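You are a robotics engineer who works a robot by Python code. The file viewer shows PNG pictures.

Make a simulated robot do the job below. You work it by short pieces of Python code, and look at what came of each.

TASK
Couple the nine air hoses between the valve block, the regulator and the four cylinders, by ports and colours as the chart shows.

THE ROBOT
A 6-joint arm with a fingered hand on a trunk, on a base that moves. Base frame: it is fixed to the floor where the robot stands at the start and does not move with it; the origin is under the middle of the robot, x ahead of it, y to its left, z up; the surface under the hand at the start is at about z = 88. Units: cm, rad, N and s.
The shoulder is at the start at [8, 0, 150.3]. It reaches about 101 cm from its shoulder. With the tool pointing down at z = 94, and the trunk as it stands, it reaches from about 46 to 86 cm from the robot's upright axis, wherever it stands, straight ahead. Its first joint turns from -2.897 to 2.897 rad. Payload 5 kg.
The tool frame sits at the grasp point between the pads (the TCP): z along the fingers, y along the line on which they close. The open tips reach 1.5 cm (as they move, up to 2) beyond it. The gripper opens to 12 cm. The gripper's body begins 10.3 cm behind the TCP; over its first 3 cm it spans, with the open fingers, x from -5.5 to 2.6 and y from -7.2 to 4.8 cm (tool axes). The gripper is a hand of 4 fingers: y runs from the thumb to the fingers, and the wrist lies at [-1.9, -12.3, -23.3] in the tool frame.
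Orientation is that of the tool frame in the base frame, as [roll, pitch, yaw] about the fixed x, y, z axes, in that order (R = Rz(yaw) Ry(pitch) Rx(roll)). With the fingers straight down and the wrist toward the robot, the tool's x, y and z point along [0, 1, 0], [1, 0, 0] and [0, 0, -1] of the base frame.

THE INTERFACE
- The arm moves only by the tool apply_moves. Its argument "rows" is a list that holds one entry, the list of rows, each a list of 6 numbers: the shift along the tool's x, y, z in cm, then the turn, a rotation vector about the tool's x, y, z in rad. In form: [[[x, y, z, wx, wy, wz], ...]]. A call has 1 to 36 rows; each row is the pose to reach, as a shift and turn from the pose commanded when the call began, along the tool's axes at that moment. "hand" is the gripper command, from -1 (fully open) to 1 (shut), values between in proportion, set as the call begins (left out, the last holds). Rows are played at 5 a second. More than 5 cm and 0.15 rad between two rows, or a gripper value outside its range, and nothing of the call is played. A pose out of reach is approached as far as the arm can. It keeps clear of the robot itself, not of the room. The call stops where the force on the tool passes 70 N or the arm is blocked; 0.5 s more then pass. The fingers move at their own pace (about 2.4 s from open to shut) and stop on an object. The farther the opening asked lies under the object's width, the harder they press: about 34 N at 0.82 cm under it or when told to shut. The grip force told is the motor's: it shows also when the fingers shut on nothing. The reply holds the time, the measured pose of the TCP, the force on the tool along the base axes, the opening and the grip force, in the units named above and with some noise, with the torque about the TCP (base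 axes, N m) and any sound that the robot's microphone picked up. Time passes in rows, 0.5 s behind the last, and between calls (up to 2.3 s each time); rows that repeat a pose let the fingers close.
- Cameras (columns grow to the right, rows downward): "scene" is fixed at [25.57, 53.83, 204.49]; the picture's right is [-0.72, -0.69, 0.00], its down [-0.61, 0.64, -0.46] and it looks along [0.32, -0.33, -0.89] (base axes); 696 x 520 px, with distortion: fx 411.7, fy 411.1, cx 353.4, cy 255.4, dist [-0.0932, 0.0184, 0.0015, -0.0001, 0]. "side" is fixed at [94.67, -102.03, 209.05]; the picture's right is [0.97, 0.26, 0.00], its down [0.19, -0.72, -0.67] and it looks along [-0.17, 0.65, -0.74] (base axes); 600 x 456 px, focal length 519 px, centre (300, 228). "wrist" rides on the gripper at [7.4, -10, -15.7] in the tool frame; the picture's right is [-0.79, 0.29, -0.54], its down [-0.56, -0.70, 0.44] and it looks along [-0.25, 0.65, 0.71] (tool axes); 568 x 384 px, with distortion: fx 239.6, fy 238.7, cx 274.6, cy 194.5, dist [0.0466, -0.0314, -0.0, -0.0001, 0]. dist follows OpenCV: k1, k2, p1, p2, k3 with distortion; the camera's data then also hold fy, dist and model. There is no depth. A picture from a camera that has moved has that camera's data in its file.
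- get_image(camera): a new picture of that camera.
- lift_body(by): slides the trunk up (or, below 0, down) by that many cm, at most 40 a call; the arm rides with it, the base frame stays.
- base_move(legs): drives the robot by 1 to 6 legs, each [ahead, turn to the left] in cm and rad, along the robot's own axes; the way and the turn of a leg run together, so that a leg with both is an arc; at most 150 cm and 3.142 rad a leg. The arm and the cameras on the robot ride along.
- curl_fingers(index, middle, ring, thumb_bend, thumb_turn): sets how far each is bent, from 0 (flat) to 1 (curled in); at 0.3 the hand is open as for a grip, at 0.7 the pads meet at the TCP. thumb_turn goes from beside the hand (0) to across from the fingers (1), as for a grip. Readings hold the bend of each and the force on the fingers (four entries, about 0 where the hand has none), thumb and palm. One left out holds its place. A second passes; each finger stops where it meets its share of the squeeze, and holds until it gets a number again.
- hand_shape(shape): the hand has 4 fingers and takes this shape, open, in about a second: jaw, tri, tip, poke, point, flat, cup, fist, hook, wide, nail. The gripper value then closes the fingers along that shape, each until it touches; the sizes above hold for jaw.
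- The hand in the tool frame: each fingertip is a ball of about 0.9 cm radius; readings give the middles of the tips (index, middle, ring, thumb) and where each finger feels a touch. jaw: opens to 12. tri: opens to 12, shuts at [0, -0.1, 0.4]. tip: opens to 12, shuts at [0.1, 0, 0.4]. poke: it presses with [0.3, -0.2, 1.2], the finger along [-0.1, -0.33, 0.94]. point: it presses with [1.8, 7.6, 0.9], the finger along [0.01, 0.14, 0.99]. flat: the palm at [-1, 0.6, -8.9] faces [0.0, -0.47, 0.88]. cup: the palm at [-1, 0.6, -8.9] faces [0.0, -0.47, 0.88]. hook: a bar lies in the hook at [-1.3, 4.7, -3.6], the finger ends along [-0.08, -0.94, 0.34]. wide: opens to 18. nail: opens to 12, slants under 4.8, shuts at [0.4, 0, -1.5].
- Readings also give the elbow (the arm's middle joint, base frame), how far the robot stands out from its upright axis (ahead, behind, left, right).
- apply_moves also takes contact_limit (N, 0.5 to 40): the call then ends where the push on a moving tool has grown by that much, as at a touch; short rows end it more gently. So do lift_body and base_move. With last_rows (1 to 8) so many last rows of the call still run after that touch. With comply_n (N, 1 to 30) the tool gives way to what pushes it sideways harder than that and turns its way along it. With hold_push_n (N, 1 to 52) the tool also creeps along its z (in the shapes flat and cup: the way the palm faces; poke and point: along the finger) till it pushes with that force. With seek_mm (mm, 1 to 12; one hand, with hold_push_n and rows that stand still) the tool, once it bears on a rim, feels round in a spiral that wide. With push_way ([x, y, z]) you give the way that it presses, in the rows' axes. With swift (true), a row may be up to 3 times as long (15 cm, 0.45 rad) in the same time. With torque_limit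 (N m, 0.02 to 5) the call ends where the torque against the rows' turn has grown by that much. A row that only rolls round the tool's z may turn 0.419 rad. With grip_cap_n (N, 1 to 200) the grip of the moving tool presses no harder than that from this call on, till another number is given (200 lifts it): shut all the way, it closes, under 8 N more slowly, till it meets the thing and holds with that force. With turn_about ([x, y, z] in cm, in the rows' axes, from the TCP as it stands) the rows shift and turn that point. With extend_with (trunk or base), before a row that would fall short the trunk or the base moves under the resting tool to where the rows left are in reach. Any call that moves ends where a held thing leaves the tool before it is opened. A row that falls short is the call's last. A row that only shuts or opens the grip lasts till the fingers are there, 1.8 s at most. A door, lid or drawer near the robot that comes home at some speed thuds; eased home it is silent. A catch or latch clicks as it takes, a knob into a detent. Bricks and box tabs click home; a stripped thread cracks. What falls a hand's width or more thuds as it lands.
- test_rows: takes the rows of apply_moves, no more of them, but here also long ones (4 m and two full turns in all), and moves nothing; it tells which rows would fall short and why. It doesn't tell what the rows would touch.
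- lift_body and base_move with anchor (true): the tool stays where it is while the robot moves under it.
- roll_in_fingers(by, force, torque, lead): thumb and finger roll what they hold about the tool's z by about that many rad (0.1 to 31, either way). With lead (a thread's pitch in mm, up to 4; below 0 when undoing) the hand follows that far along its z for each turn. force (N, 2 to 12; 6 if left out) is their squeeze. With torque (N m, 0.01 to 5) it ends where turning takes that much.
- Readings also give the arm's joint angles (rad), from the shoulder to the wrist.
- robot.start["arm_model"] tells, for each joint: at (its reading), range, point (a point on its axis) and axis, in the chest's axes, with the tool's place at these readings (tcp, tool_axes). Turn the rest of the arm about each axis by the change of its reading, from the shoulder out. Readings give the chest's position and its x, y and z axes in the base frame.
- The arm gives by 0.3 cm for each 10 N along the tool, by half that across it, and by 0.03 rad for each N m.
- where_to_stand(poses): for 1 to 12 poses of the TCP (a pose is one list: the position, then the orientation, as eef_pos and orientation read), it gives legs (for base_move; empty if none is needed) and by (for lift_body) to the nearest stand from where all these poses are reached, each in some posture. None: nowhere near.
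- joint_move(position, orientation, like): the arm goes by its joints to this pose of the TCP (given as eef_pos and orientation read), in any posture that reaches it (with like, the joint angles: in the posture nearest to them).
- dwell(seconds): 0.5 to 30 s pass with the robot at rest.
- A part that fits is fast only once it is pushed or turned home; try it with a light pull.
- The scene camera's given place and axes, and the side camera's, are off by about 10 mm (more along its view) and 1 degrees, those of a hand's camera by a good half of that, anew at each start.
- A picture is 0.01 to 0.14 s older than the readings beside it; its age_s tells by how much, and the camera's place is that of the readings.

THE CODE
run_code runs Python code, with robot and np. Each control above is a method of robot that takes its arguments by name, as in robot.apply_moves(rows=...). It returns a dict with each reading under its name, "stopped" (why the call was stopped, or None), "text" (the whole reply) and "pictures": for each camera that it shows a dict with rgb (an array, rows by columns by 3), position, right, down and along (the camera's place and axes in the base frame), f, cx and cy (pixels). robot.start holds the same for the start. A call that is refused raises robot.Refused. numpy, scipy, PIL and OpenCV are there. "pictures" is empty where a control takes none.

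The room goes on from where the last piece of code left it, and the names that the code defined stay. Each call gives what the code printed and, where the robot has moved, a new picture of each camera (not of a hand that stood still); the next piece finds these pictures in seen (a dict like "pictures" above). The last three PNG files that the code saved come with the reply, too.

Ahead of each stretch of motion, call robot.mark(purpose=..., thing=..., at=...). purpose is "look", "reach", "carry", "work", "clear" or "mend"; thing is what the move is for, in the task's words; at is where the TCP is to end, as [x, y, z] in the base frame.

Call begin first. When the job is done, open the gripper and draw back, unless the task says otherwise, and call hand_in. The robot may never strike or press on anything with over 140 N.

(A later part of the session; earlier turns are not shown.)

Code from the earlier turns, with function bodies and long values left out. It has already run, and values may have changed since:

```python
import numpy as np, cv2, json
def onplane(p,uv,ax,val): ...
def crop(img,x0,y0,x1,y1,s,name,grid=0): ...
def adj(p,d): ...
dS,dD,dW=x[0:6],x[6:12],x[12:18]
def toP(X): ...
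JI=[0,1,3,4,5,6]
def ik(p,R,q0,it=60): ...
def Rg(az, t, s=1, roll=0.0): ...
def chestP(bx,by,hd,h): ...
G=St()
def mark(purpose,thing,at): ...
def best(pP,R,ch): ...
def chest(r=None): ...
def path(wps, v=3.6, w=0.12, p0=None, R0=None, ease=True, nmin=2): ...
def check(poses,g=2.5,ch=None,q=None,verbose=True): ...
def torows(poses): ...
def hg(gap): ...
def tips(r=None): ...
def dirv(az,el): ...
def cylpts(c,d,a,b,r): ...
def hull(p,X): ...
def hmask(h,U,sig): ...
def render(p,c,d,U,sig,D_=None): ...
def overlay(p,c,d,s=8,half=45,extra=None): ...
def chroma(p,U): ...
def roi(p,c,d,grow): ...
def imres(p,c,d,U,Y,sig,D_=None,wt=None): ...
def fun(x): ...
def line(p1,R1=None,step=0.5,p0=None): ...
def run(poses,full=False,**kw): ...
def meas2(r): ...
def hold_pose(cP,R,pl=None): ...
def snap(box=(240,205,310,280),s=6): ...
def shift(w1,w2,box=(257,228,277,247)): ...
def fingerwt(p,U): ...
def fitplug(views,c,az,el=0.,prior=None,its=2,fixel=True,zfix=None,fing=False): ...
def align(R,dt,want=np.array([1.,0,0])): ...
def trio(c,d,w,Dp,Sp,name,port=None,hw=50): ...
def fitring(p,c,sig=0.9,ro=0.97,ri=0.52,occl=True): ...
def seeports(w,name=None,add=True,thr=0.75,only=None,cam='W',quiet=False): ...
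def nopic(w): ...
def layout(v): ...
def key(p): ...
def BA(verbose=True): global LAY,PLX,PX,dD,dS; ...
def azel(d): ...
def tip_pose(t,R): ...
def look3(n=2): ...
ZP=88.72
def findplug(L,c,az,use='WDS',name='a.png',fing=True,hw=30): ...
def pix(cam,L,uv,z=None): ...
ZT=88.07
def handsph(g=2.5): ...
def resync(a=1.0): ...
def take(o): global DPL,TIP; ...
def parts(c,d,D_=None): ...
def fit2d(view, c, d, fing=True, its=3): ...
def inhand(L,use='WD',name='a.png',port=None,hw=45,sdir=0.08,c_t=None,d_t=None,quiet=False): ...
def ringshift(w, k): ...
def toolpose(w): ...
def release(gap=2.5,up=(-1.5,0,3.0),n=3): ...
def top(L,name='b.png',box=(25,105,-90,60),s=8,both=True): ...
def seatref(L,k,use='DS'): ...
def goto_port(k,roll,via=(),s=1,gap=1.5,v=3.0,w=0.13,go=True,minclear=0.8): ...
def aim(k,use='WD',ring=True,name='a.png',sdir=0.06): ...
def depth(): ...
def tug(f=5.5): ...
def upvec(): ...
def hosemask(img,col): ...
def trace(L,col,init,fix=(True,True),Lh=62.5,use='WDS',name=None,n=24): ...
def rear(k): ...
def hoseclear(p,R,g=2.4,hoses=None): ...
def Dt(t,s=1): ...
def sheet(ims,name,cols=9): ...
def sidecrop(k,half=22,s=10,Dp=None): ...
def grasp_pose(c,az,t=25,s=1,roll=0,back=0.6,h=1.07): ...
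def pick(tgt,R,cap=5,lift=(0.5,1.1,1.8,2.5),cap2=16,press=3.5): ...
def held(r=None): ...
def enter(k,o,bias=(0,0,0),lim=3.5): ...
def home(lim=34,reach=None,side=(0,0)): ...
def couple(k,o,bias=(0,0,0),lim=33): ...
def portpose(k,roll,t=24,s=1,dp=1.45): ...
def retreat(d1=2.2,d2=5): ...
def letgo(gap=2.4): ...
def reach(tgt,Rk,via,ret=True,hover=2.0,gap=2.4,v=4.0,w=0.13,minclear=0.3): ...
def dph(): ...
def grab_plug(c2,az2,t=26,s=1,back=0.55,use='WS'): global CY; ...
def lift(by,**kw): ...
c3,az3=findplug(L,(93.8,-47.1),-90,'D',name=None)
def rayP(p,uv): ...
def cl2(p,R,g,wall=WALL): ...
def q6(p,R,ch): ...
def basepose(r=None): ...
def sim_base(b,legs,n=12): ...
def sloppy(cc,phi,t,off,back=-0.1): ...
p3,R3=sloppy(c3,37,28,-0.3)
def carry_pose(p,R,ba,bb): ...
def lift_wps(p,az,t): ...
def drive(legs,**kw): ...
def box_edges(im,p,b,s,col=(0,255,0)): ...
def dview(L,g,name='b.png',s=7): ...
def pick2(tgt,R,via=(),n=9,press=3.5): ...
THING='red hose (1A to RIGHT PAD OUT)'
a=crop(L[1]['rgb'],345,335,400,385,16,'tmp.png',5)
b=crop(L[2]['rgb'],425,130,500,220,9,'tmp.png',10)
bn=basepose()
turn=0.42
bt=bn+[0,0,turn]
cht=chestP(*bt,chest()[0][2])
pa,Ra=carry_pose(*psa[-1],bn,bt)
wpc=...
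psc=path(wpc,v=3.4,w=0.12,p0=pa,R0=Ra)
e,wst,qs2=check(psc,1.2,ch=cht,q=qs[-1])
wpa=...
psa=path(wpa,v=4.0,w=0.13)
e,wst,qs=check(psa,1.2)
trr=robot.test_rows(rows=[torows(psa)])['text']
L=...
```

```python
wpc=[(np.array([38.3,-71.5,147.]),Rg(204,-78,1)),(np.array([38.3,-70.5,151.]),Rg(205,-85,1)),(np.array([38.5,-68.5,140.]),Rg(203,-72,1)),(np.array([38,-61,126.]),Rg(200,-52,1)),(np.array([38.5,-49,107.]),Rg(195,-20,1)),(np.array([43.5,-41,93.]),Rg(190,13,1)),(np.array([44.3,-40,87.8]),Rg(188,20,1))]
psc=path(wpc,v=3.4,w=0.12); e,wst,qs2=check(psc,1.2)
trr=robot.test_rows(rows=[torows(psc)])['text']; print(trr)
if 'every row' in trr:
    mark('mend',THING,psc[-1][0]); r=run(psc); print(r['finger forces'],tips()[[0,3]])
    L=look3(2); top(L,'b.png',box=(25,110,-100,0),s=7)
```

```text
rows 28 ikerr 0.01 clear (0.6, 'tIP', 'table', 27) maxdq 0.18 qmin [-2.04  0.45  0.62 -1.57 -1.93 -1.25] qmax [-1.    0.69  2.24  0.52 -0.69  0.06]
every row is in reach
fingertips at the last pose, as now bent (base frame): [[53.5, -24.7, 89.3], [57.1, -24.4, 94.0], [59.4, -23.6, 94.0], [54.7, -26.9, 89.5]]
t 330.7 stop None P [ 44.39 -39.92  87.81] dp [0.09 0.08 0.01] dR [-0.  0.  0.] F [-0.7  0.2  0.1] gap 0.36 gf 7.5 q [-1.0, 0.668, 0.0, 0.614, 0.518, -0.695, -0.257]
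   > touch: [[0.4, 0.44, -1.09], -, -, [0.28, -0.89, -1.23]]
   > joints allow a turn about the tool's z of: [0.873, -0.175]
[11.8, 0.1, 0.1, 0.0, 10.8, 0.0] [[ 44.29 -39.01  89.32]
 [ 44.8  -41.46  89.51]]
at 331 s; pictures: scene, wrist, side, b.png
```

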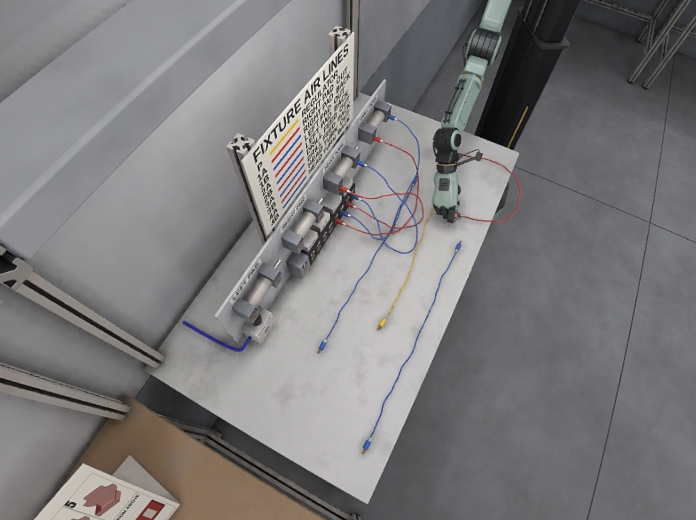

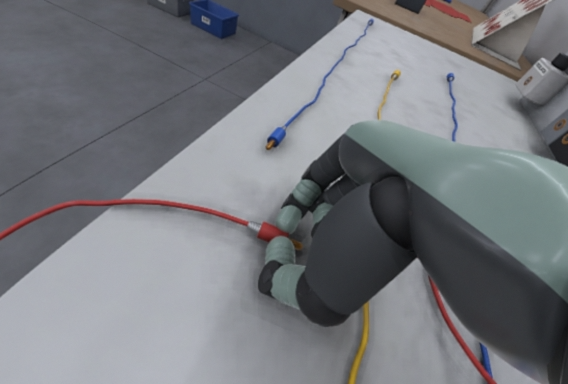

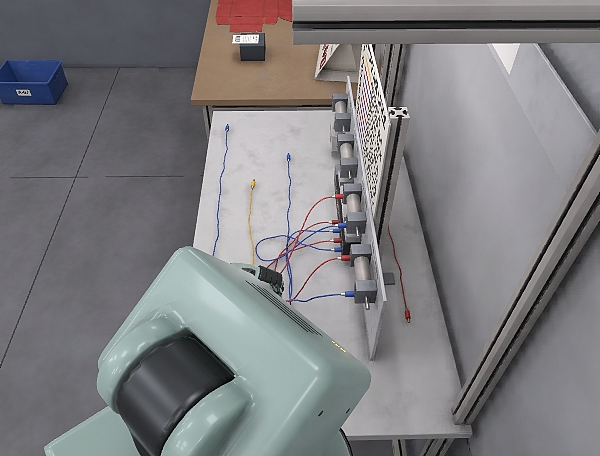

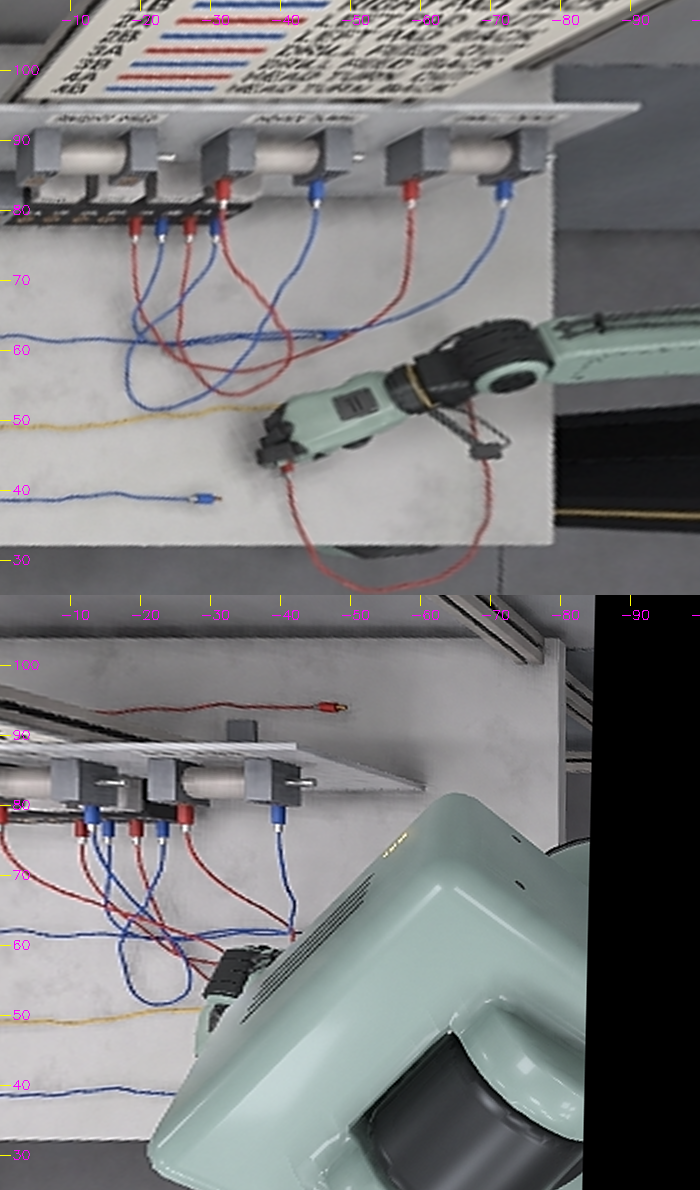

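```python
L=look3(3); c3d,a3d=findplug(L,c3,-90,'D',name=None)
c3=np.r_[c3d[:2]+[-0.25,0.2],ZP]
p3,R3=sloppy(c3,37,28,-0.35); hov=p3+[0,-0.5,2.3]
via=[(G.p+[0.5,-1.5,4],G.R),(np.array([51,-57,104.]),None),(np.array([70,-71,112.]),None),(np.array([88,-66,107.]),R3),(np.array([94.3,-58,98.]),R3),(hov,R3)]
ps=path(via,v=4.0,w=0.12); e,wst,qs=check(ps,3.6); print([cl2(p,R,3.6,104.8)[0] for p,R in ps[-12:]+[(p3,R3)]])
trr=robot.test_rows(rows=[torows(ps+[(p3,R3)])])['text']; print(trr)
if 'every row' in trr and wst[0]>0.9:
    mark('clear',THING,G.p+[0,0,4]); r=run([(G.p+[0,0,-0.15],G.R),(G.p+[0,0,-0.22],G.R),(G.p+[0,0,-0.22],G.R)],hand=hg(3.0))
    THING='red hose (2A to LEFT PAD OUT)'
    mark('reach',THING,p3); r=run(path(via,v=4.0,w=0.12),hand=hg(3.6))
    L=look3(3); c3b,a3b=findplug(L,c3,-90,'W'); top(L,'b.png',box=(20,110,-100,0),s=7)
```

```text
D [ 93.93 -47.19] -90.5 | all [ 93.93 -47.19] -90.5
rows 27 ikerr 0.02 clear (1.1, 'cam', 'panel', 26) maxdq 0.27 qmin [-1.   -0.15  0.61  0.15 -1.6  -0.26] qmax [-0.15  0.67  2.47  0.52 -0.68  0.43]
[(4.7, 'iPIP', 'panel'), (4.5, 'iDIP', 'panel'), (5.9, 'itip', 'panel'), (3.7, 'edge1', 'post'), (2.7, 'edge2', 'post'), (1.8, 'heel', 'post'), (1.2, 'wrist', 'post'), (0.9, 'wrist', 'post'), (1.6, 'cam', 'panel'), (1.5, 'cam', 'panel'), (1.3, 'cam', 'panel'), (1.1, 'cam', 'panel'), (1.1, 'cam', 'panel')]
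every row is in reach
fingertips at the last pose, as now bent (base frame): [[103.8, -16.9, 89.0], [106.4, -20.2, 93.2], [108.1, -21.7, 92.9], [102.5, -19.0, 89.3]]
t 331.8 stop None P [ 44.29 -39.89  87.66] dp [-0.01  0.11  0.08] dR [-0. -0.  0.] F [-0.   0.6  0.1] gap 2.83 gf 0.0 q [-1.0, 0.672, 0.0, 0.599, 0.524, -0.682, -0.265]
   > joints allow a turn about the tool's z of: [0.873, -0.175]
t 337.9 stop None P [ 93.61 -46.86  89.95] dp [-0.14  0.05  0.06] dR [-0.01  0.    0.  ] F [1.8 0.1 0.1] gap 3.6 gf 0.0 q [-0.326, 0.494, 0.0, 0.944, 0.269, -0.686, 0.342]
   > joints allow a turn about the tool's z of: [1.047, -0.698]
W [ 93.91 -47.1 ] -91.1 | all [ 93.91 -47.1 ] -91.1
at 338 s; pictures: scene, wrist, side, a.png, b.png
```

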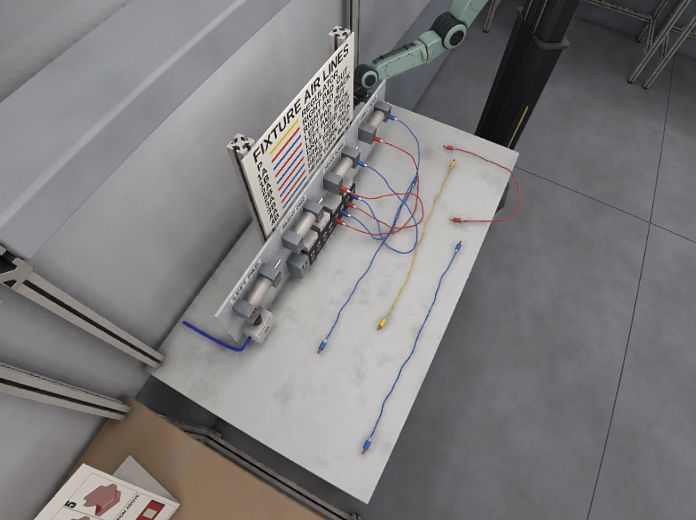

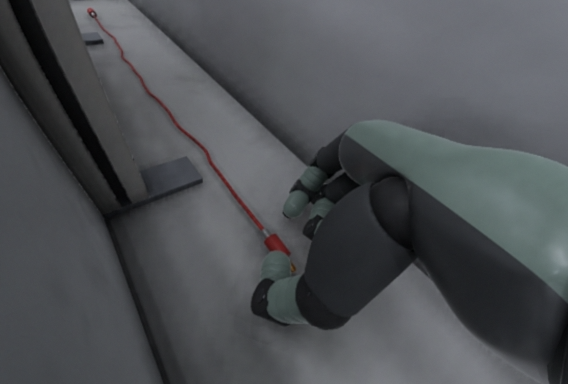

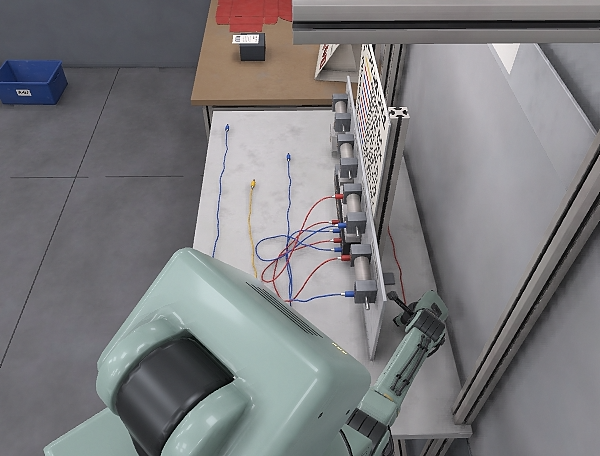

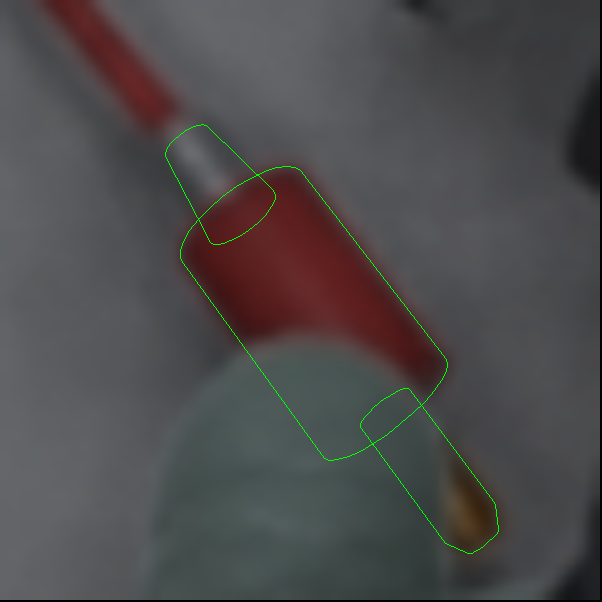

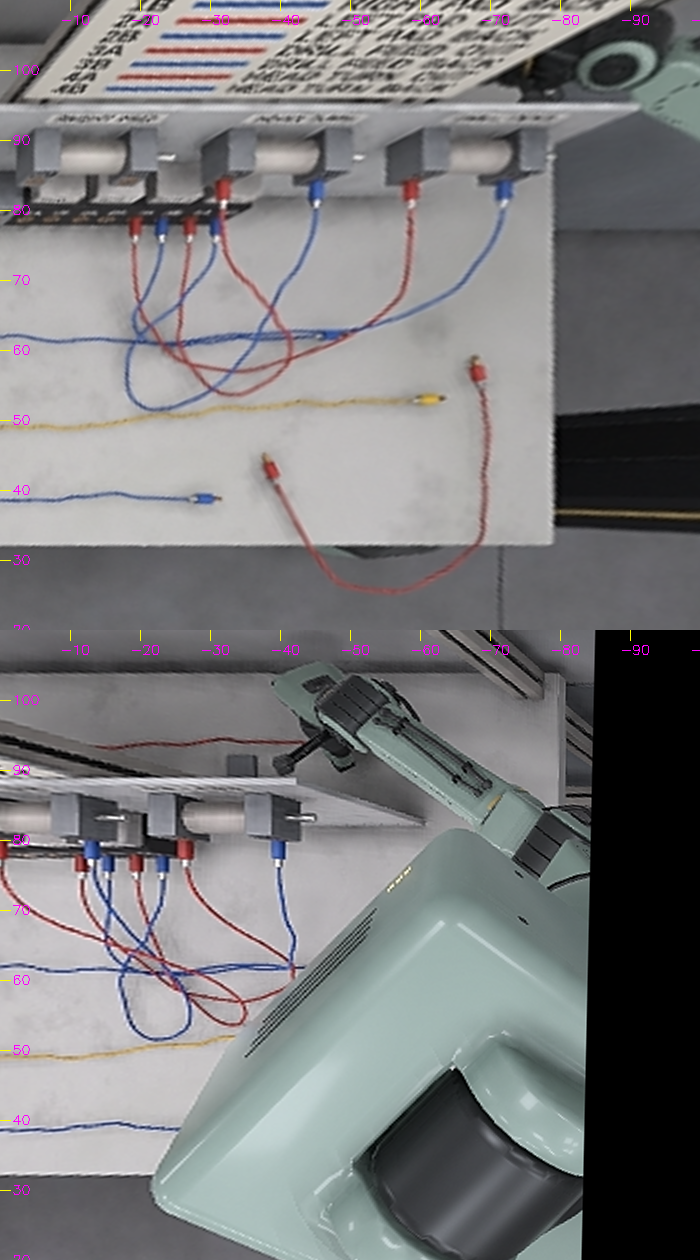

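```python
p3,R3=sloppy(c3b,36,27,-0.08); p3=p3+0.25*dirv(np.radians(126),0)-0.8*dph(); print(cl2(p3,R3,3.6,104.8))
r=pick2(p3,R3,via=[(p3+[0,0,1.6],R3)],n=8)
w_,a=snap((225,180,335,290),7)
```

```text
[(0.8, 'cam', 'panel'), (2.6, 'edge1', 'wall')]
t 339.8 stop None P [ 93.74 -46.46  88.  ] dp [-0.01  0.08  0.12] dR [-0.01  0.01 -0.  ] F [-0.  -0.4 -0.3] gap 3.6 gf 0.0 q [-0.342, 0.527, 0.0, 0.829, 0.23, -0.606, 0.38]
   > joints allow a turn about the tool's z of: [0.873, -0.175]
t 341.3 stop None P [ 93.9  -46.4   87.43] dp [0. 0. 0.] dR [0. 0. 0.] F [-0.3  0.4  3.8] gap 3.6 gf 0.2 q [-0.342, 0.538, 0.0, 0.798, 0.237, -0.581, 0.37]
   > mean force: [-0.33, -0.02, 3.05]
   > touch: [[-0.34, 2.0, -0.68], -, -, [-0.31, -3.16, -0.75]]
   > joints allow a turn about the tool's z of: [0.873, -0.175]
   tips [ 96.31 -45.22  88.94  91.86 -48.52  89.11]
t 343.4 stop None P [ 93.83 -46.44  87.49] dp [0. 0. 0.] dR [0. 0. 0.] F [-1.4 -0.3  4.4] gap 1.01 gf 5.4 q [-0.342, 0.536, 0.0, 0.798, 0.237, -0.581, 0.37]
   > mean force: [-0.2, -0.36, 3.17]
   > touch: [[0.53, 0.52, -1.33], -, -, [-0.04, -1.19, -1.25]]
   > joints allow a turn about the tool's z of: [0.873, -0.175]
t 344.8 stop None P [ 93.51 -47.15  89.71] dp [-0.07 -0.21 -0.28] dR [-0.01  0.   -0.01] F [-0.2 -0.5 -0.1] gap 0.61 gf 6.9 q [-0.34, 0.483, 0.0, 0.958, 0.206, -0.689, 0.408]
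   > touch: [[0.62, 0.36, -1.15], -, -, [0.21, -1.01, -1.53]]
   > joints allow a turn about the tool's z of: [1.047, -0.698]
   finger forces [6.3, 0.0, 0.0, 0.0, 6.1, 0.0] tips [0.59, 1.05, -1.46] [0.29, -1.59, -1.68]
at 345 s; pictures: scene, wrist, side, tmp.png
```

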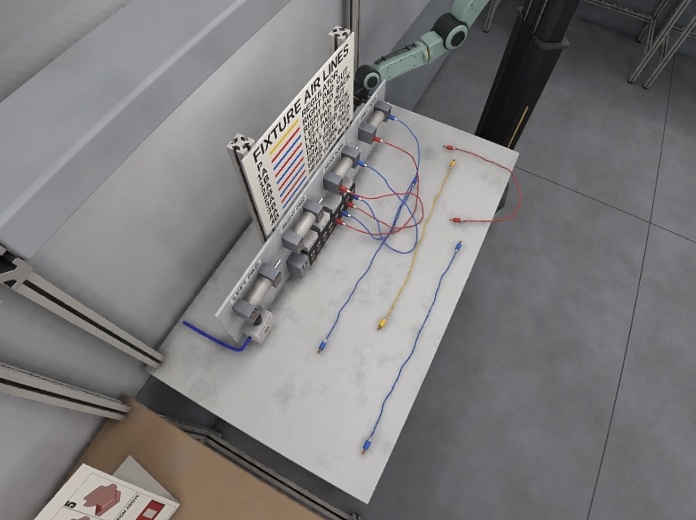

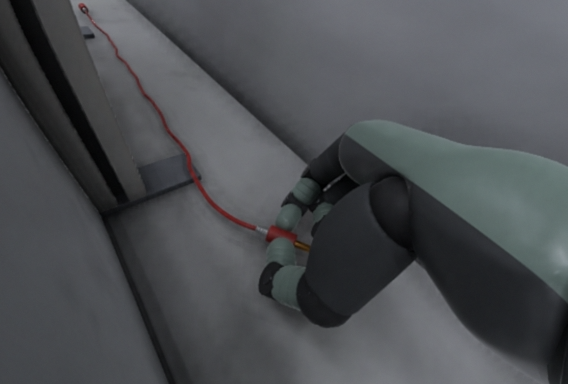

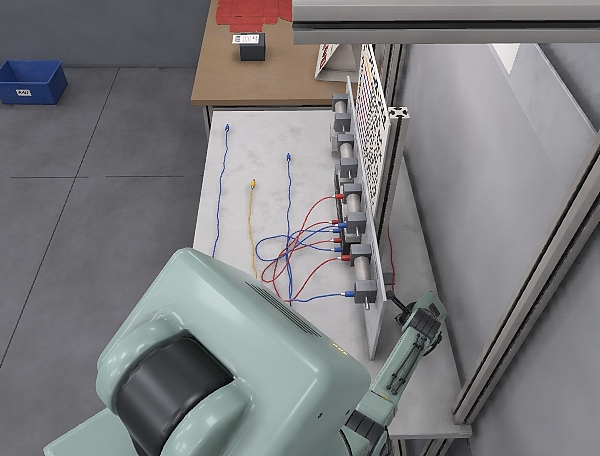

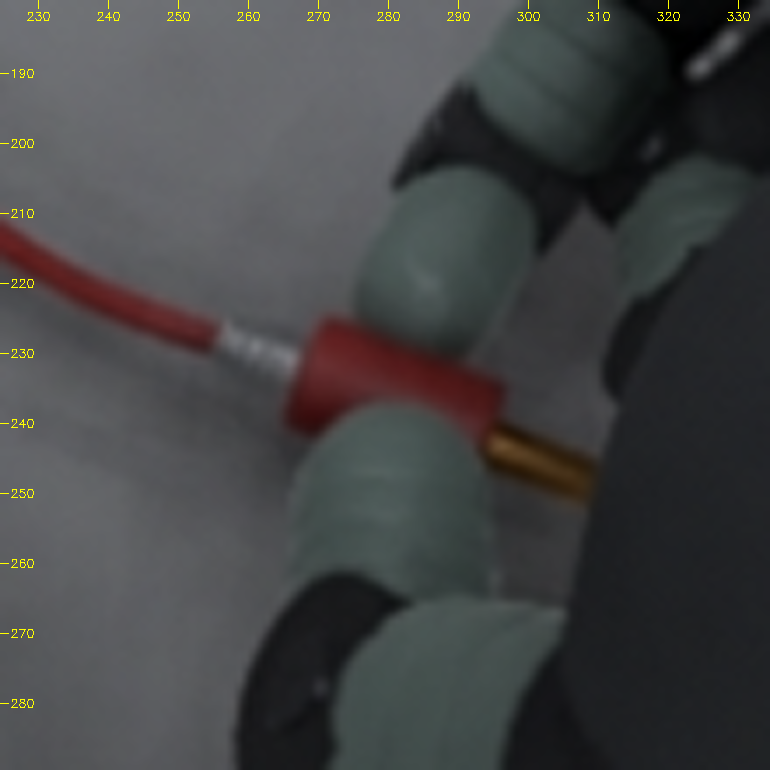

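```python
bn=basepose()
wp=[(np.array([95.5,-52,96.]),Rg(126,24,1)),(np.array([96.3,-58,111.]),Rg(136,-3,1)),(np.array([96.5,-62,131.]),Rg(160,-50,1)),(np.array([96,-66,149.]),Rg(172,-84,1)),(np.array([91,-69.5,159.]),Rg(172,-94,1)),(np.array([72,-70,162.5]),Rg(172,-96,1)),(np.array([50,-68,163.]),Rg(185,-94,1))]
ps=path(wp,v=3.6,w=0.12); e,wst,qs=check(ps,1.2); print(qs[::4].round(2))
print(robot.test_rows(rows=[torows(ps[1::2]+[ps[-1]])])['text'])
best_=None
for a1,a2,t2,a3 in ((-20,-64,-1.72,-102),(-18,-66,-1.72,-102),(-16,-68,-1.71,-102)):
    legsB=[[a1,-bn[2]],[a2,t2],[a3,0],[0,-0.5-t2]]
    tr=sim_base(bn,legsB); print(tr[[12,24,36,48]].round(1).tolist(),'leg',np.linalg.norm(tr[:,:2]-[37,-76.5],axis=1).min().round(1),'left leg',np.linalg.norm(tr[:,:2]-[37,47],axis=1).min().round(1))
print([carry_pose(*ps[-1],bn,b_)[0][:2].round(0).tolist() for b_ in tr[::3]])
```

```text
rows 37 ikerr 0.02 clear (0.9, 'cam', 'panel', 0) maxdq 0.14 qmin [-1.79  0.38  0.96 -1.7  -1.71 -1.76] qmax [-0.28  0.91  2.47  0.21 -0.69  0.41]
[[-0.34  0.48  0.96  0.21 -0.69  0.41]
 [-0.28  0.38  1.42  0.11 -1.09  0.36]
 [-0.35  0.47  1.75 -0.16 -1.58  0.1 ]
 [-0.46  0.53  1.92 -0.44 -1.71 -0.32]
 [-0.56  0.57  2.07 -0.66 -1.69 -0.79]
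 [-0.61  0.6   2.28 -0.76 -1.54 -1.25]
 [-0.71  0.75  2.44 -0.84 -1.57 -1.64]
 [-1.12  0.83  2.45 -1.25 -1.54 -1.76]
 [-1.51  0.86  2.33 -1.56 -1.5  -1.68]
 [-1.77  0.9   2.14 -1.69 -1.53 -1.51]]
every row is in reach
fingertips at the last pose, as now bent (base frame): [[65.8, -50.1, 162.4], [60.9, -53.3, 163.7], [60.3, -53.9, 165.8], [66.5, -52.6, 162.6]]
[[34.8, -121.6, -0.0], [-2.0, -78.8, -1.7], [13.2, 22.0, -1.7], [13.2, 22.0, -0.5]] leg 38.2 left leg 34.5
[[36.7, -121.0, -0.0], [-1.3, -76.9, -1.7], [13.9, 24.0, -1.7], [13.9, 24.0, -0.5]] leg 37.9 left leg 32.6
[[38.6, -120.4, -0.0], [-0.9, -75.0, -1.7], [13.3, 26.0, -1.7], [13.3, 26.0, -0.5]] leg 37.9 left leg 31.7
[[50.0, -68.0], [54.0, -70.0], [58.0, -73.0], [61.0, -76.0], [64.0, -80.0], [62.0, -91.0], [56.0, -100.0], [46.0, -105.0], [35.0, -106.0], [39.0, -81.0], [42.0, -55.0], [46.0, -30.0], [50.0, -5.0], [57.0, 7.0], [61.0, 21.0], [60.0, 36.0], [55.0, 49.0]]
at 345 s; pictures: scene, wrist, side
```

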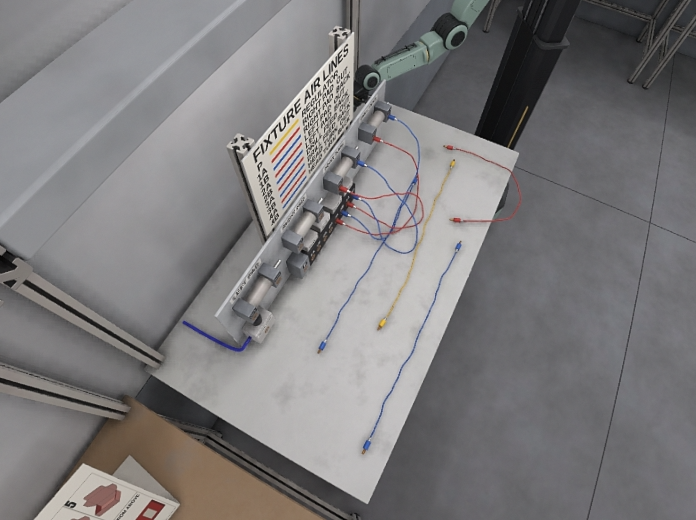

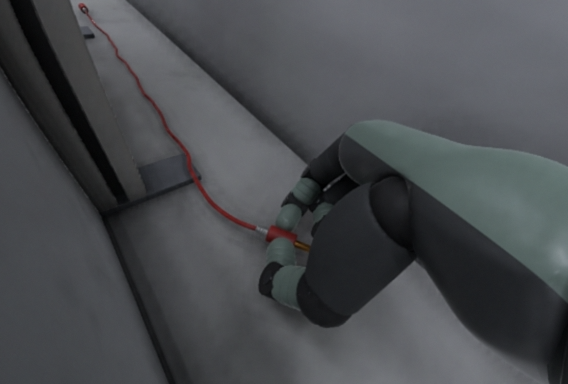

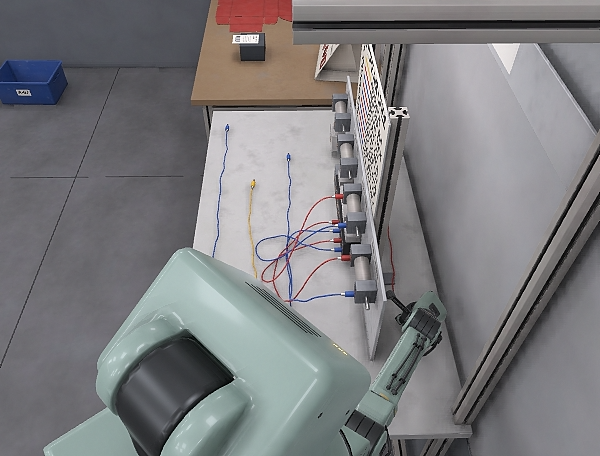

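```python
ps=path(wp,v=3.75,w=0.124); print(len(ps))
trr=robot.test_rows(rows=[torows(ps[-36:])])['text']; print(trr)
if 'every row' in trr:
    mark('carry',THING,ps[-1][0]); r=run(ps); print(r['finger forces'])
    w_,a=snap((225,180,335,290),7)
for a1,a2,t2,a3 in ((-22,-65,-1.66,-101),(-21,-67,-1.67,-100)):
    legsB=[[a1,-bn[2]],[a2,t2],[a3,0],[0,-0.5-t2]]
    tr=sim_base(bn,legsB); print(tr[[12,24,36,48]].round(1).tolist(),'leg',np.linalg.norm(tr[:,:2]-[37,-76.5],axis=1).min().round(1),'left leg',np.linalg.norm(tr[:,:2]-[37,47],axis=1).min().round(1))
    print([carry_pose(G.p,G.R,bn,b_)[0][:2].round(0).tolist() for b_ in tr[::3]])
```

```text
36
every row is in reach
fingertips at the last pose, as now bent (base frame): [[65.8, -50.1, 162.4], [60.9, -53.3, 163.7], [60.3, -53.9, 165.8], [66.5, -52.6, 162.6]]
t 352.5 stop None P [ 50.01 -67.73 163.01] dp [0.01 0.27 0.01] dR [ 0. -0. -0.] F [ 0.1 -0.   0.1] gap 0.43 gf 7.5 q [-1.778, 0.909, 0.0, 2.103, -1.691, -1.529, -1.485]
   > touch: [[0.24, 0.26, -1.06], -, -, [0.43, -0.86, -1.11]]
   > joints allow a turn about the tool's z of: [2.793, -0.873]
[6.4, 0.0, 0.1, 0.0, 6.0, 0.0]
[[33.0, -122.2, -0.0], [-6.1, -79.5, -1.7], [2.9, 21.1, -1.7], [2.9, 21.1, -0.5]] leg 42.3 left leg 42.8
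[[50.0, -68.0], [53.0, -71.0], [55.0, -74.0], [57.0, -78.0], [58.0, -82.0], [57.0, -92.0], [51.0, -101.0], [42.0, -107.0], [32.0, -109.0], [34.0, -83.0], [36.0, -58.0], [38.0, -33.0], [41.0, -8.0], [47.0, 4.0], [50.0, 17.0], [49.0, 31.0], [45.0, 44.0]]
[[33.9, -121.9, -0.0], [-6.1, -77.8, -1.7], [3.8, 21.7, -1.7], [3.8, 21.7, -0.5]] leg 42.3 left leg 41.7
[[50.0, -68.0], [53.0, -71.0], [56.0, -74.0], [58.0, -78.0], [59.0, -82.0], [57.0, -92.0], [51.0, -101.0], [42.0, -106.0], [31.0, -107.0], [34.0, -82.0], [36.0, -57.0], [39.0, -32.0], [41.0, -8.0], [48.0, 4.0], [51.0, 18.0], [50.0, 32.0], [45.0, 45.0]]
at 353 s; pictures: scene, wrist, side, tmp.png
```

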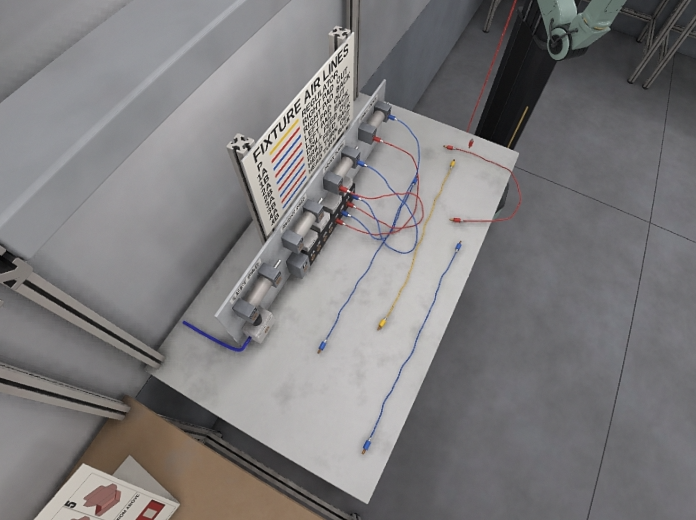

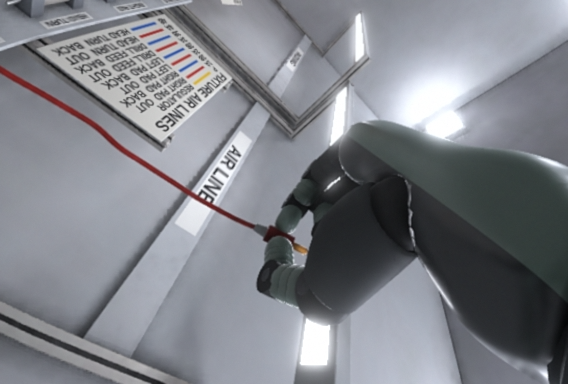

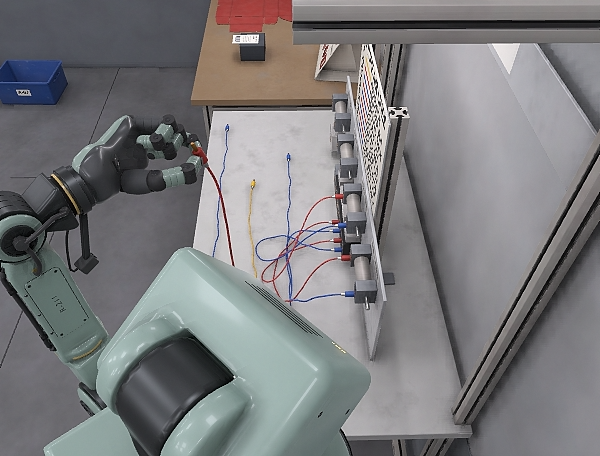

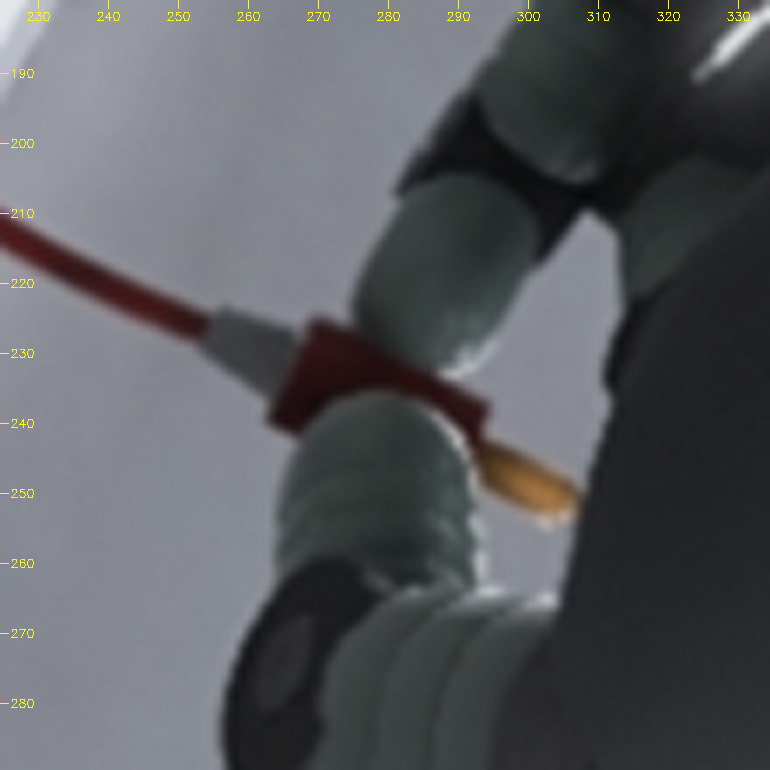

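```python
w1=w_; w2,a2=snap((245,200,315,270),9); a1=crop(w1['rgb'],245,200,315,270,9,'tmp.png',10); sheet([a1,a2],'tmp.png')
r=robot.test_rows(rows=[[[0,0,0,0,0,0]]]); print(r['text'])
```

```text
every row is in reach
fingertips at the last pose, as now bent (base frame): [[65.7, -50.2, 162.5], [60.9, -53.3, 163.7], [60.1, -53.9, 165.8], [66.6, -52.6, 162.5]]
at 356 s; pictures: scene, wrist, side, tmp.png
```

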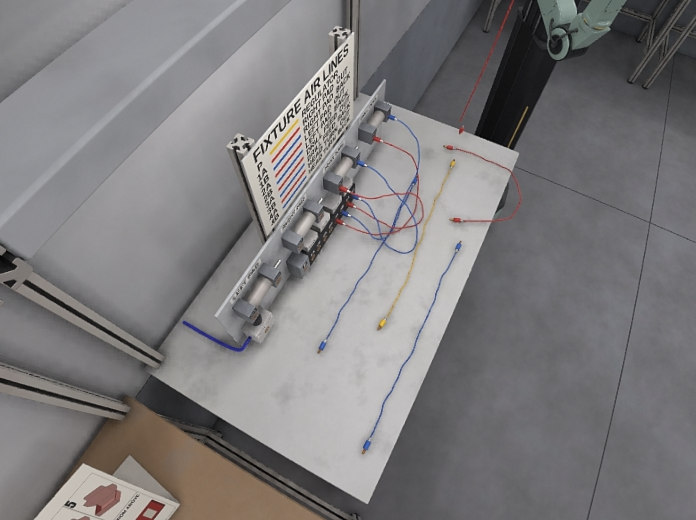

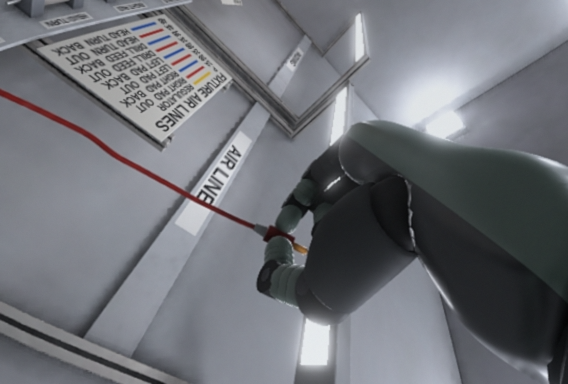

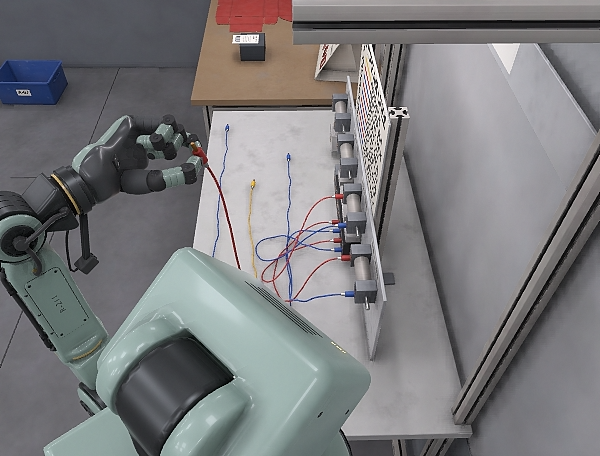

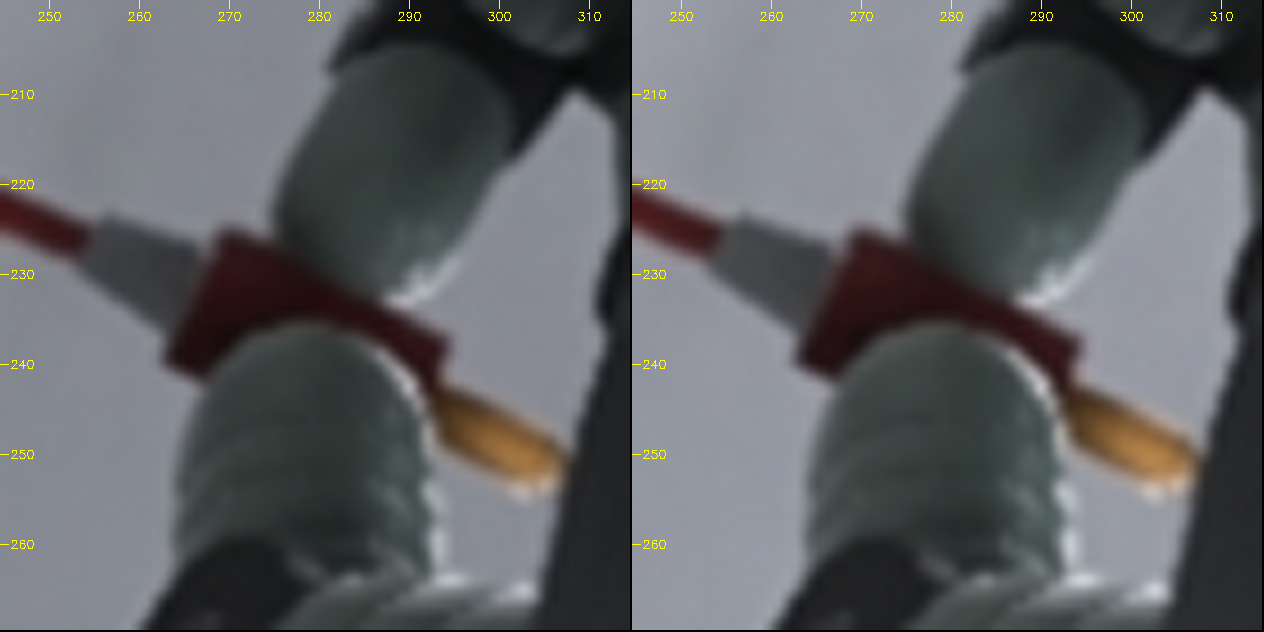

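```python
legsB=[[-21,-bn[2]],[-67,-1.67],[-99,0],[0,1.15]]
mark('carry',THING,[45,44,163]); r=drive(legsB); print(r['finger forces']); print([l for l in r['text'].split('\n') if 'cut' in l or 'bump' in l or 'heard' in l])
```

```text
t 372.3 stop None P [ 44.34  44.08 163.11] dp [0. 0. 0.] dR [0. 0. 0.] F [ 0.  -0.5  0.7] gap 0.43 gf 7.2 q [-1.777, 0.909, 0.0, 2.103, -1.691, -1.531, -1.487]
   > touch: [[0.29, 0.42, -1.01], -, -, [0.25, -0.93, -1.19]]
   > cut short: leg 2
base [ 2.68 21.76 -0.5 ]
[5.9, 0.1, 0.1, 0.1, 5.2, 0.0]
['cut short: leg 2']
at 372 s; pictures: scene, wrist, side
```

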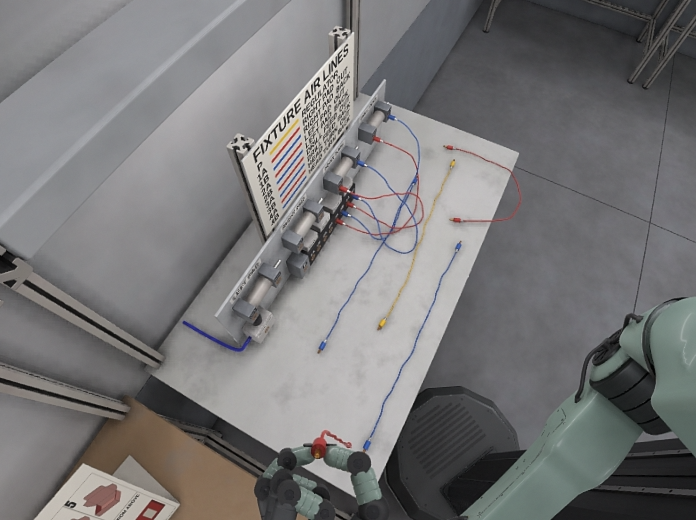

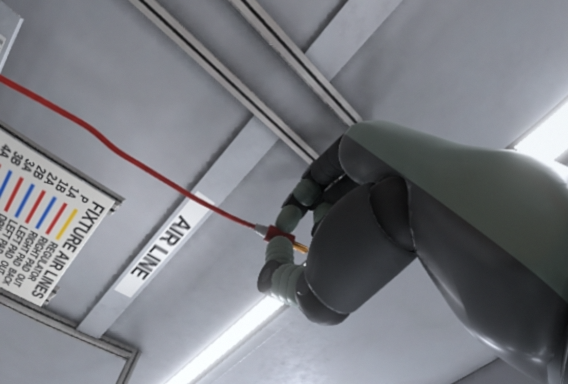

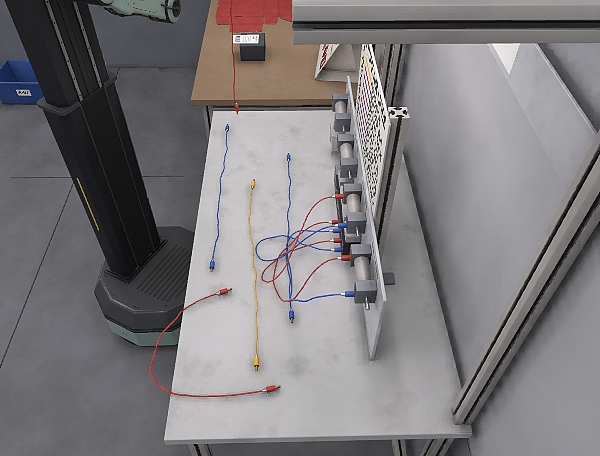

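```python
for i in range(3):
    r=robot.get_image(camera='side'); p_=adj(r['pictures']['side'],dD); sub=p_['rgb'][95:125,215:265].astype(float); sc=cv2.GaussianBlur(sub[...,0]-sub[...,1],(0,0),1.5); v,u=np.unravel_index(sc.argmax(),sc.shape); print(u+215,v+95,toP(onplane(p_,(u+215,v+95),2,97.5))[0].round(1))
print(G.p,G.R[:,2],np.degrees(np.arctan2(G.R[1,1],G.R[0,1])))
wp=[(np.array([46.5,43,155.5]),Rg(118,-88,1)),(np.array([46,29,149.5]),Rg(104,-82,1)),(np.array([45,16,138.]),Rg(92,-62,1)),(np.array([44.5,2.5,123.]),Rg(88,-36,1)),(np.array([44.3,-10.5,107.]),Rg(88,-8,1)),(np.array([44.3,-18,96.]),Rg(92,15,1)),(np.array([44.6,-21.3,87.9]),Rg(95,27,1))]
ps=path(wp,v=3.5,w=0.12); e,wst,qs=check(ps,1.2); print(qs[::3].round(2))
print(robot.test_rows(rows=[torows(ps[-36:])])['text'])
```

```text
250 102 [47.8 42.1 97.5]
250 104 [47.9 40.8 97.5]
248 105 [47.2 40.2 97.5]
[ 44.34  44.08 163.11] [ 0.49 -0.87  0.07] 29.288205158794312
rows 32 ikerr 6.09 clear (0.6, 'tIP', 'table', 31) maxdq 0.26 qmin [-1.78  0.02  0.73 -1.69 -2.01 -1.49] qmax [ 0.64  0.91  2.57  0.76 -1.52 -0.62]
[[-1.78  0.91  2.1  -1.69 -1.53 -1.49]
 [-1.72  0.8   2.13 -1.64 -1.6  -1.34]
 [-1.61  0.69  2.27 -1.68 -1.67 -1.32]
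 [-1.45  0.6   2.43 -1.64 -1.76 -1.32]
 [-1.24  0.49  2.56 -1.51 -1.91 -1.2 ]
 [-0.93  0.33  2.57 -1.16 -2.01 -1.  ]
 [-0.5   0.14  2.57 -0.61 -2.01 -0.73]
 [-0.03  0.03  2.57 -0.05 -1.85 -0.62]
 [ 0.31  0.04  2.29  0.32 -1.72 -0.69]
 [ 0.52  0.18  1.83  0.59 -1.69 -0.83]
 [ 0.62  0.42  1.14  0.73 -1.62 -1.05]]
would fall short: row 13, 14, 15, 16, 17, 18, 19, 20, 21, 22, 23, 24, 25, 26, 27, 28, 29, 30, 31, 32 (row 13: joint 3 at its end (1 is at the shoulder); short by 3.2 cm and 0.07 rad; another posture of the arm reaches the last pose; with extend_with the robot looks for a place from which the rows are in reach)
fingertips at the last pose, as now bent (base frame): [[49.8, -7.5, 89.4], [50.3, -11.5, 93.6], [50.9, -13.8, 93.3], [47.6, -8.5, 89.5]]
at 376 s; pictures: scene, wrist, side
```

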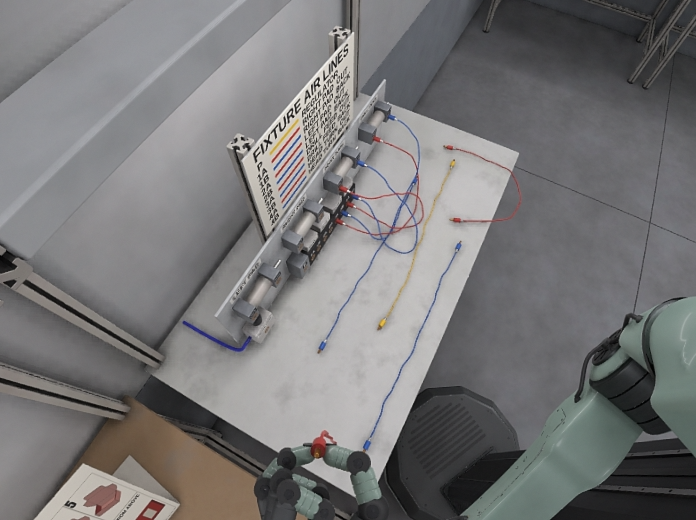

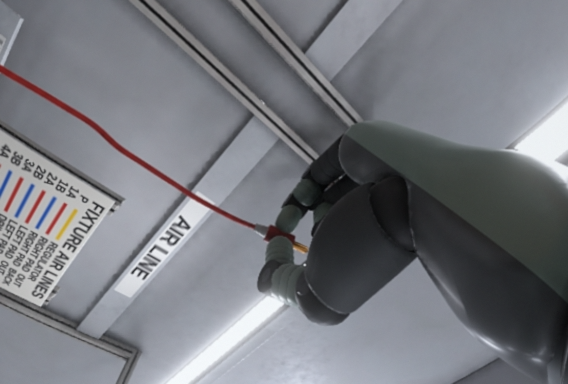

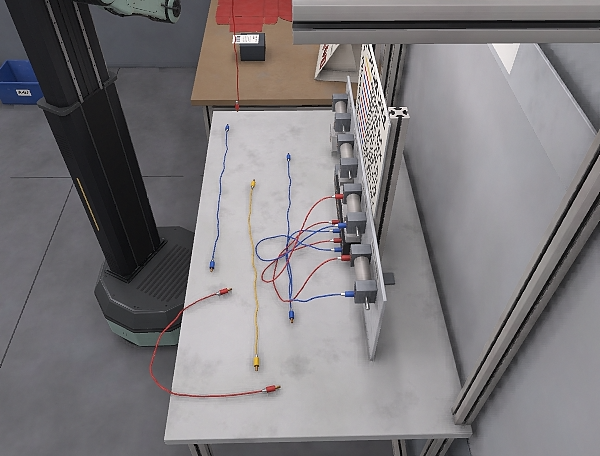

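```python
ch=chest(); q=np.array(G.last['joint angles'])[JI]
def tryq(p,R,q0,ch):
    q_,e=ik(ch[1].T@(p-ch[0]),ch[1].T@R,q0); return q_,e
for p,q0 in ((np.array([47,29,149.5]),qs[9]),(np.array([46.5,16,138.]),qs[13]),(np.array([46,9,130.5]),qs[15]),(np.array([45.5,2.5,123.]),qs[18]),(np.array([45,-4,115.]),qs[20]),(np.array([44.3,-10.5,107.]),qs[23])):
    print(p)
    for tl in (-95,-75,-55,-35,-15,5):
        row=[]
        for a_ in (30,45,60,75,90,105):
            q_,e=tryq(p,Rg(a_,tl,1),q0,ch); row.append('%4.2f/%4.2f'%(q_[2],-q_[4]) if e<0.05 else '    -    ')
        if any('/' in x for x in row): print('   ',tl,' '.join(row))
```

```text
[ 47.   29.  149.5]
    -95     -         -     1.75/1.89 1.94/1.75 2.14/1.63 2.35/1.53
    -75     -         -         -     1.98/1.92 2.17/1.83 2.37/1.78
[ 46.5  16.  138. ]
    -95     -     1.81/1.97 1.99/1.82 2.18/1.69 2.37/1.56 2.56/1.43
    -75     -         -     2.09/1.96 2.28/1.86 2.47/1.78     -    
[ 46.    9.  130.5]
    -95     -     1.83/1.94 2.01/1.78 2.20/1.62 2.38/1.45 2.53/1.23
    -75     -         -     2.15/1.91 2.34/1.79 2.52/1.66     -    
    -55     -         -         -     2.48/1.99     -         -    
[ 45.5   2.5 123. ]
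    -95     -     1.77/1.87 1.96/1.69 2.13/1.50 2.29/1.26 2.41/0.92
    -75     -     1.95/1.96 2.13/1.80 2.31/1.64 2.47/1.43     -    
    -55     -         -     2.31/1.93 2.47/1.81     -         -    
[ 45.  -4. 115.]
    -95 1.41/1.97 1.63/1.77 1.82/1.56 1.98/1.31 2.11/1.00 2.20/0.53
    -75 1.65/2.00 1.85/1.82 2.03/1.63 2.19/1.40 2.33/1.10 2.41/0.73
    -55     -     2.07/1.88 2.23/1.71 2.37/1.52 2.48/1.31 2.54/1.15
    -35     -     2.26/1.93 2.38/1.81 2.48/1.70 2.54/1.62 2.55/1.61
    -15     -     2.41/1.96 2.47/1.90 2.49/1.87 2.48/1.88 2.43/1.94
    5 2.48/1.95 2.49/1.91 2.46/1.92 2.40/1.96     -         -    
[ 44.3 -10.5 107. ]
    -95 1.16/1.86 1.40/1.64 1.60/1.40 1.76/1.11 1.88/0.72 1.94/0.24
    -75 1.47/1.84 1.68/1.64 1.86/1.40 2.01/1.12 2.11/0.75 2.17/0.37
    -55 1.75/1.84 1.92/1.65 2.07/1.44 2.19/1.20 2.27/0.97 2.31/0.88
    -35 1.99/1.82 2.11/1.66 2.22/1.50 2.29/1.37 2.32/1.31 2.32/1.36
    -15 2.17/1.76 2.24/1.65 2.27/1.59 2.28/1.58 2.25/1.63 2.20/1.72
    5 2.28/1.63 2.27/1.61 2.23/1.65 2.16/1.73 2.08/1.83 1.98/1.94
at 376 s; pictures: none, as the robot has not moved
```

```python
wp=[(np.array([45,44,155.5]),Rg(112,-90,1)),(np.array([46.5,30,149.5]),Rg(90,-86,1)),(np.array([46,16.5,138.]),Rg(76,-82,1)),(np.array([45.3,2.5,123.]),Rg(72,-72,1)),(np.array([44.8,-4,115.]),Rg(72,-53,1)),(np.array([44.3,-10.5,107.]),Rg(76,-26,1)),(np.array([44.2,-18,96.]),Rg(88,12,1)),(np.array([44.5,-21.3,87.9]),Rg(95,27,1))]
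ps=path(wp,v=3.5,w=0.125); e,wst,qs=check(ps,1.2)
trr=robot.test_rows(rows=[torows(ps[-36:])])['text']; print(trr)
if 'every row' in trr:
    mark('carry',THING,ps[-1][0]); r=run(ps); print(r['finger forces'],tips()[[0,3]])
    L=look3(2); top(L,'b.png',box=(20,90,-80,60),s=8)
```

```text
rows 35 ikerr 0.02 clear (0.6, 'tIP', 'table', 34) maxdq 0.29 qmin [-1.78 -0.1   0.73 -1.85 -1.8  -1.49] qmax [ 0.64  0.91  2.37  0.76 -1.46 -0.41]
every row is in reach
fingertips at the last pose, as now bent (base frame): [[49.7, -7.5, 89.4], [50.2, -11.5, 93.6], [50.9, -13.8, 93.3], [47.5, -8.5, 89.5]]
t 386.0 stop None P [ 44.52 -21.3   87.74] dp [ 0.02  0.   -0.16] dR [ 0. -0.  0.] F [ 0.9 -0.7  1. ] gap 0.38 gf 7.4 q [0.641, 0.583, 0.0, 0.723, 0.763, -1.524, -1.197]
   > touch: [[0.28, 0.25, -0.9], -, -, [0.52, -1.04, -0.85]]
   > joints allow a turn about the tool's z of: [2.618, -0.175]
[14.5, 0.0, 0.0, 0.0, 13.5, 0.1] [[ 45.43 -21.45  89.29]
 [ 43.   -21.82  89.31]]
at 386 s; pictures: scene, wrist, side, b.png
```

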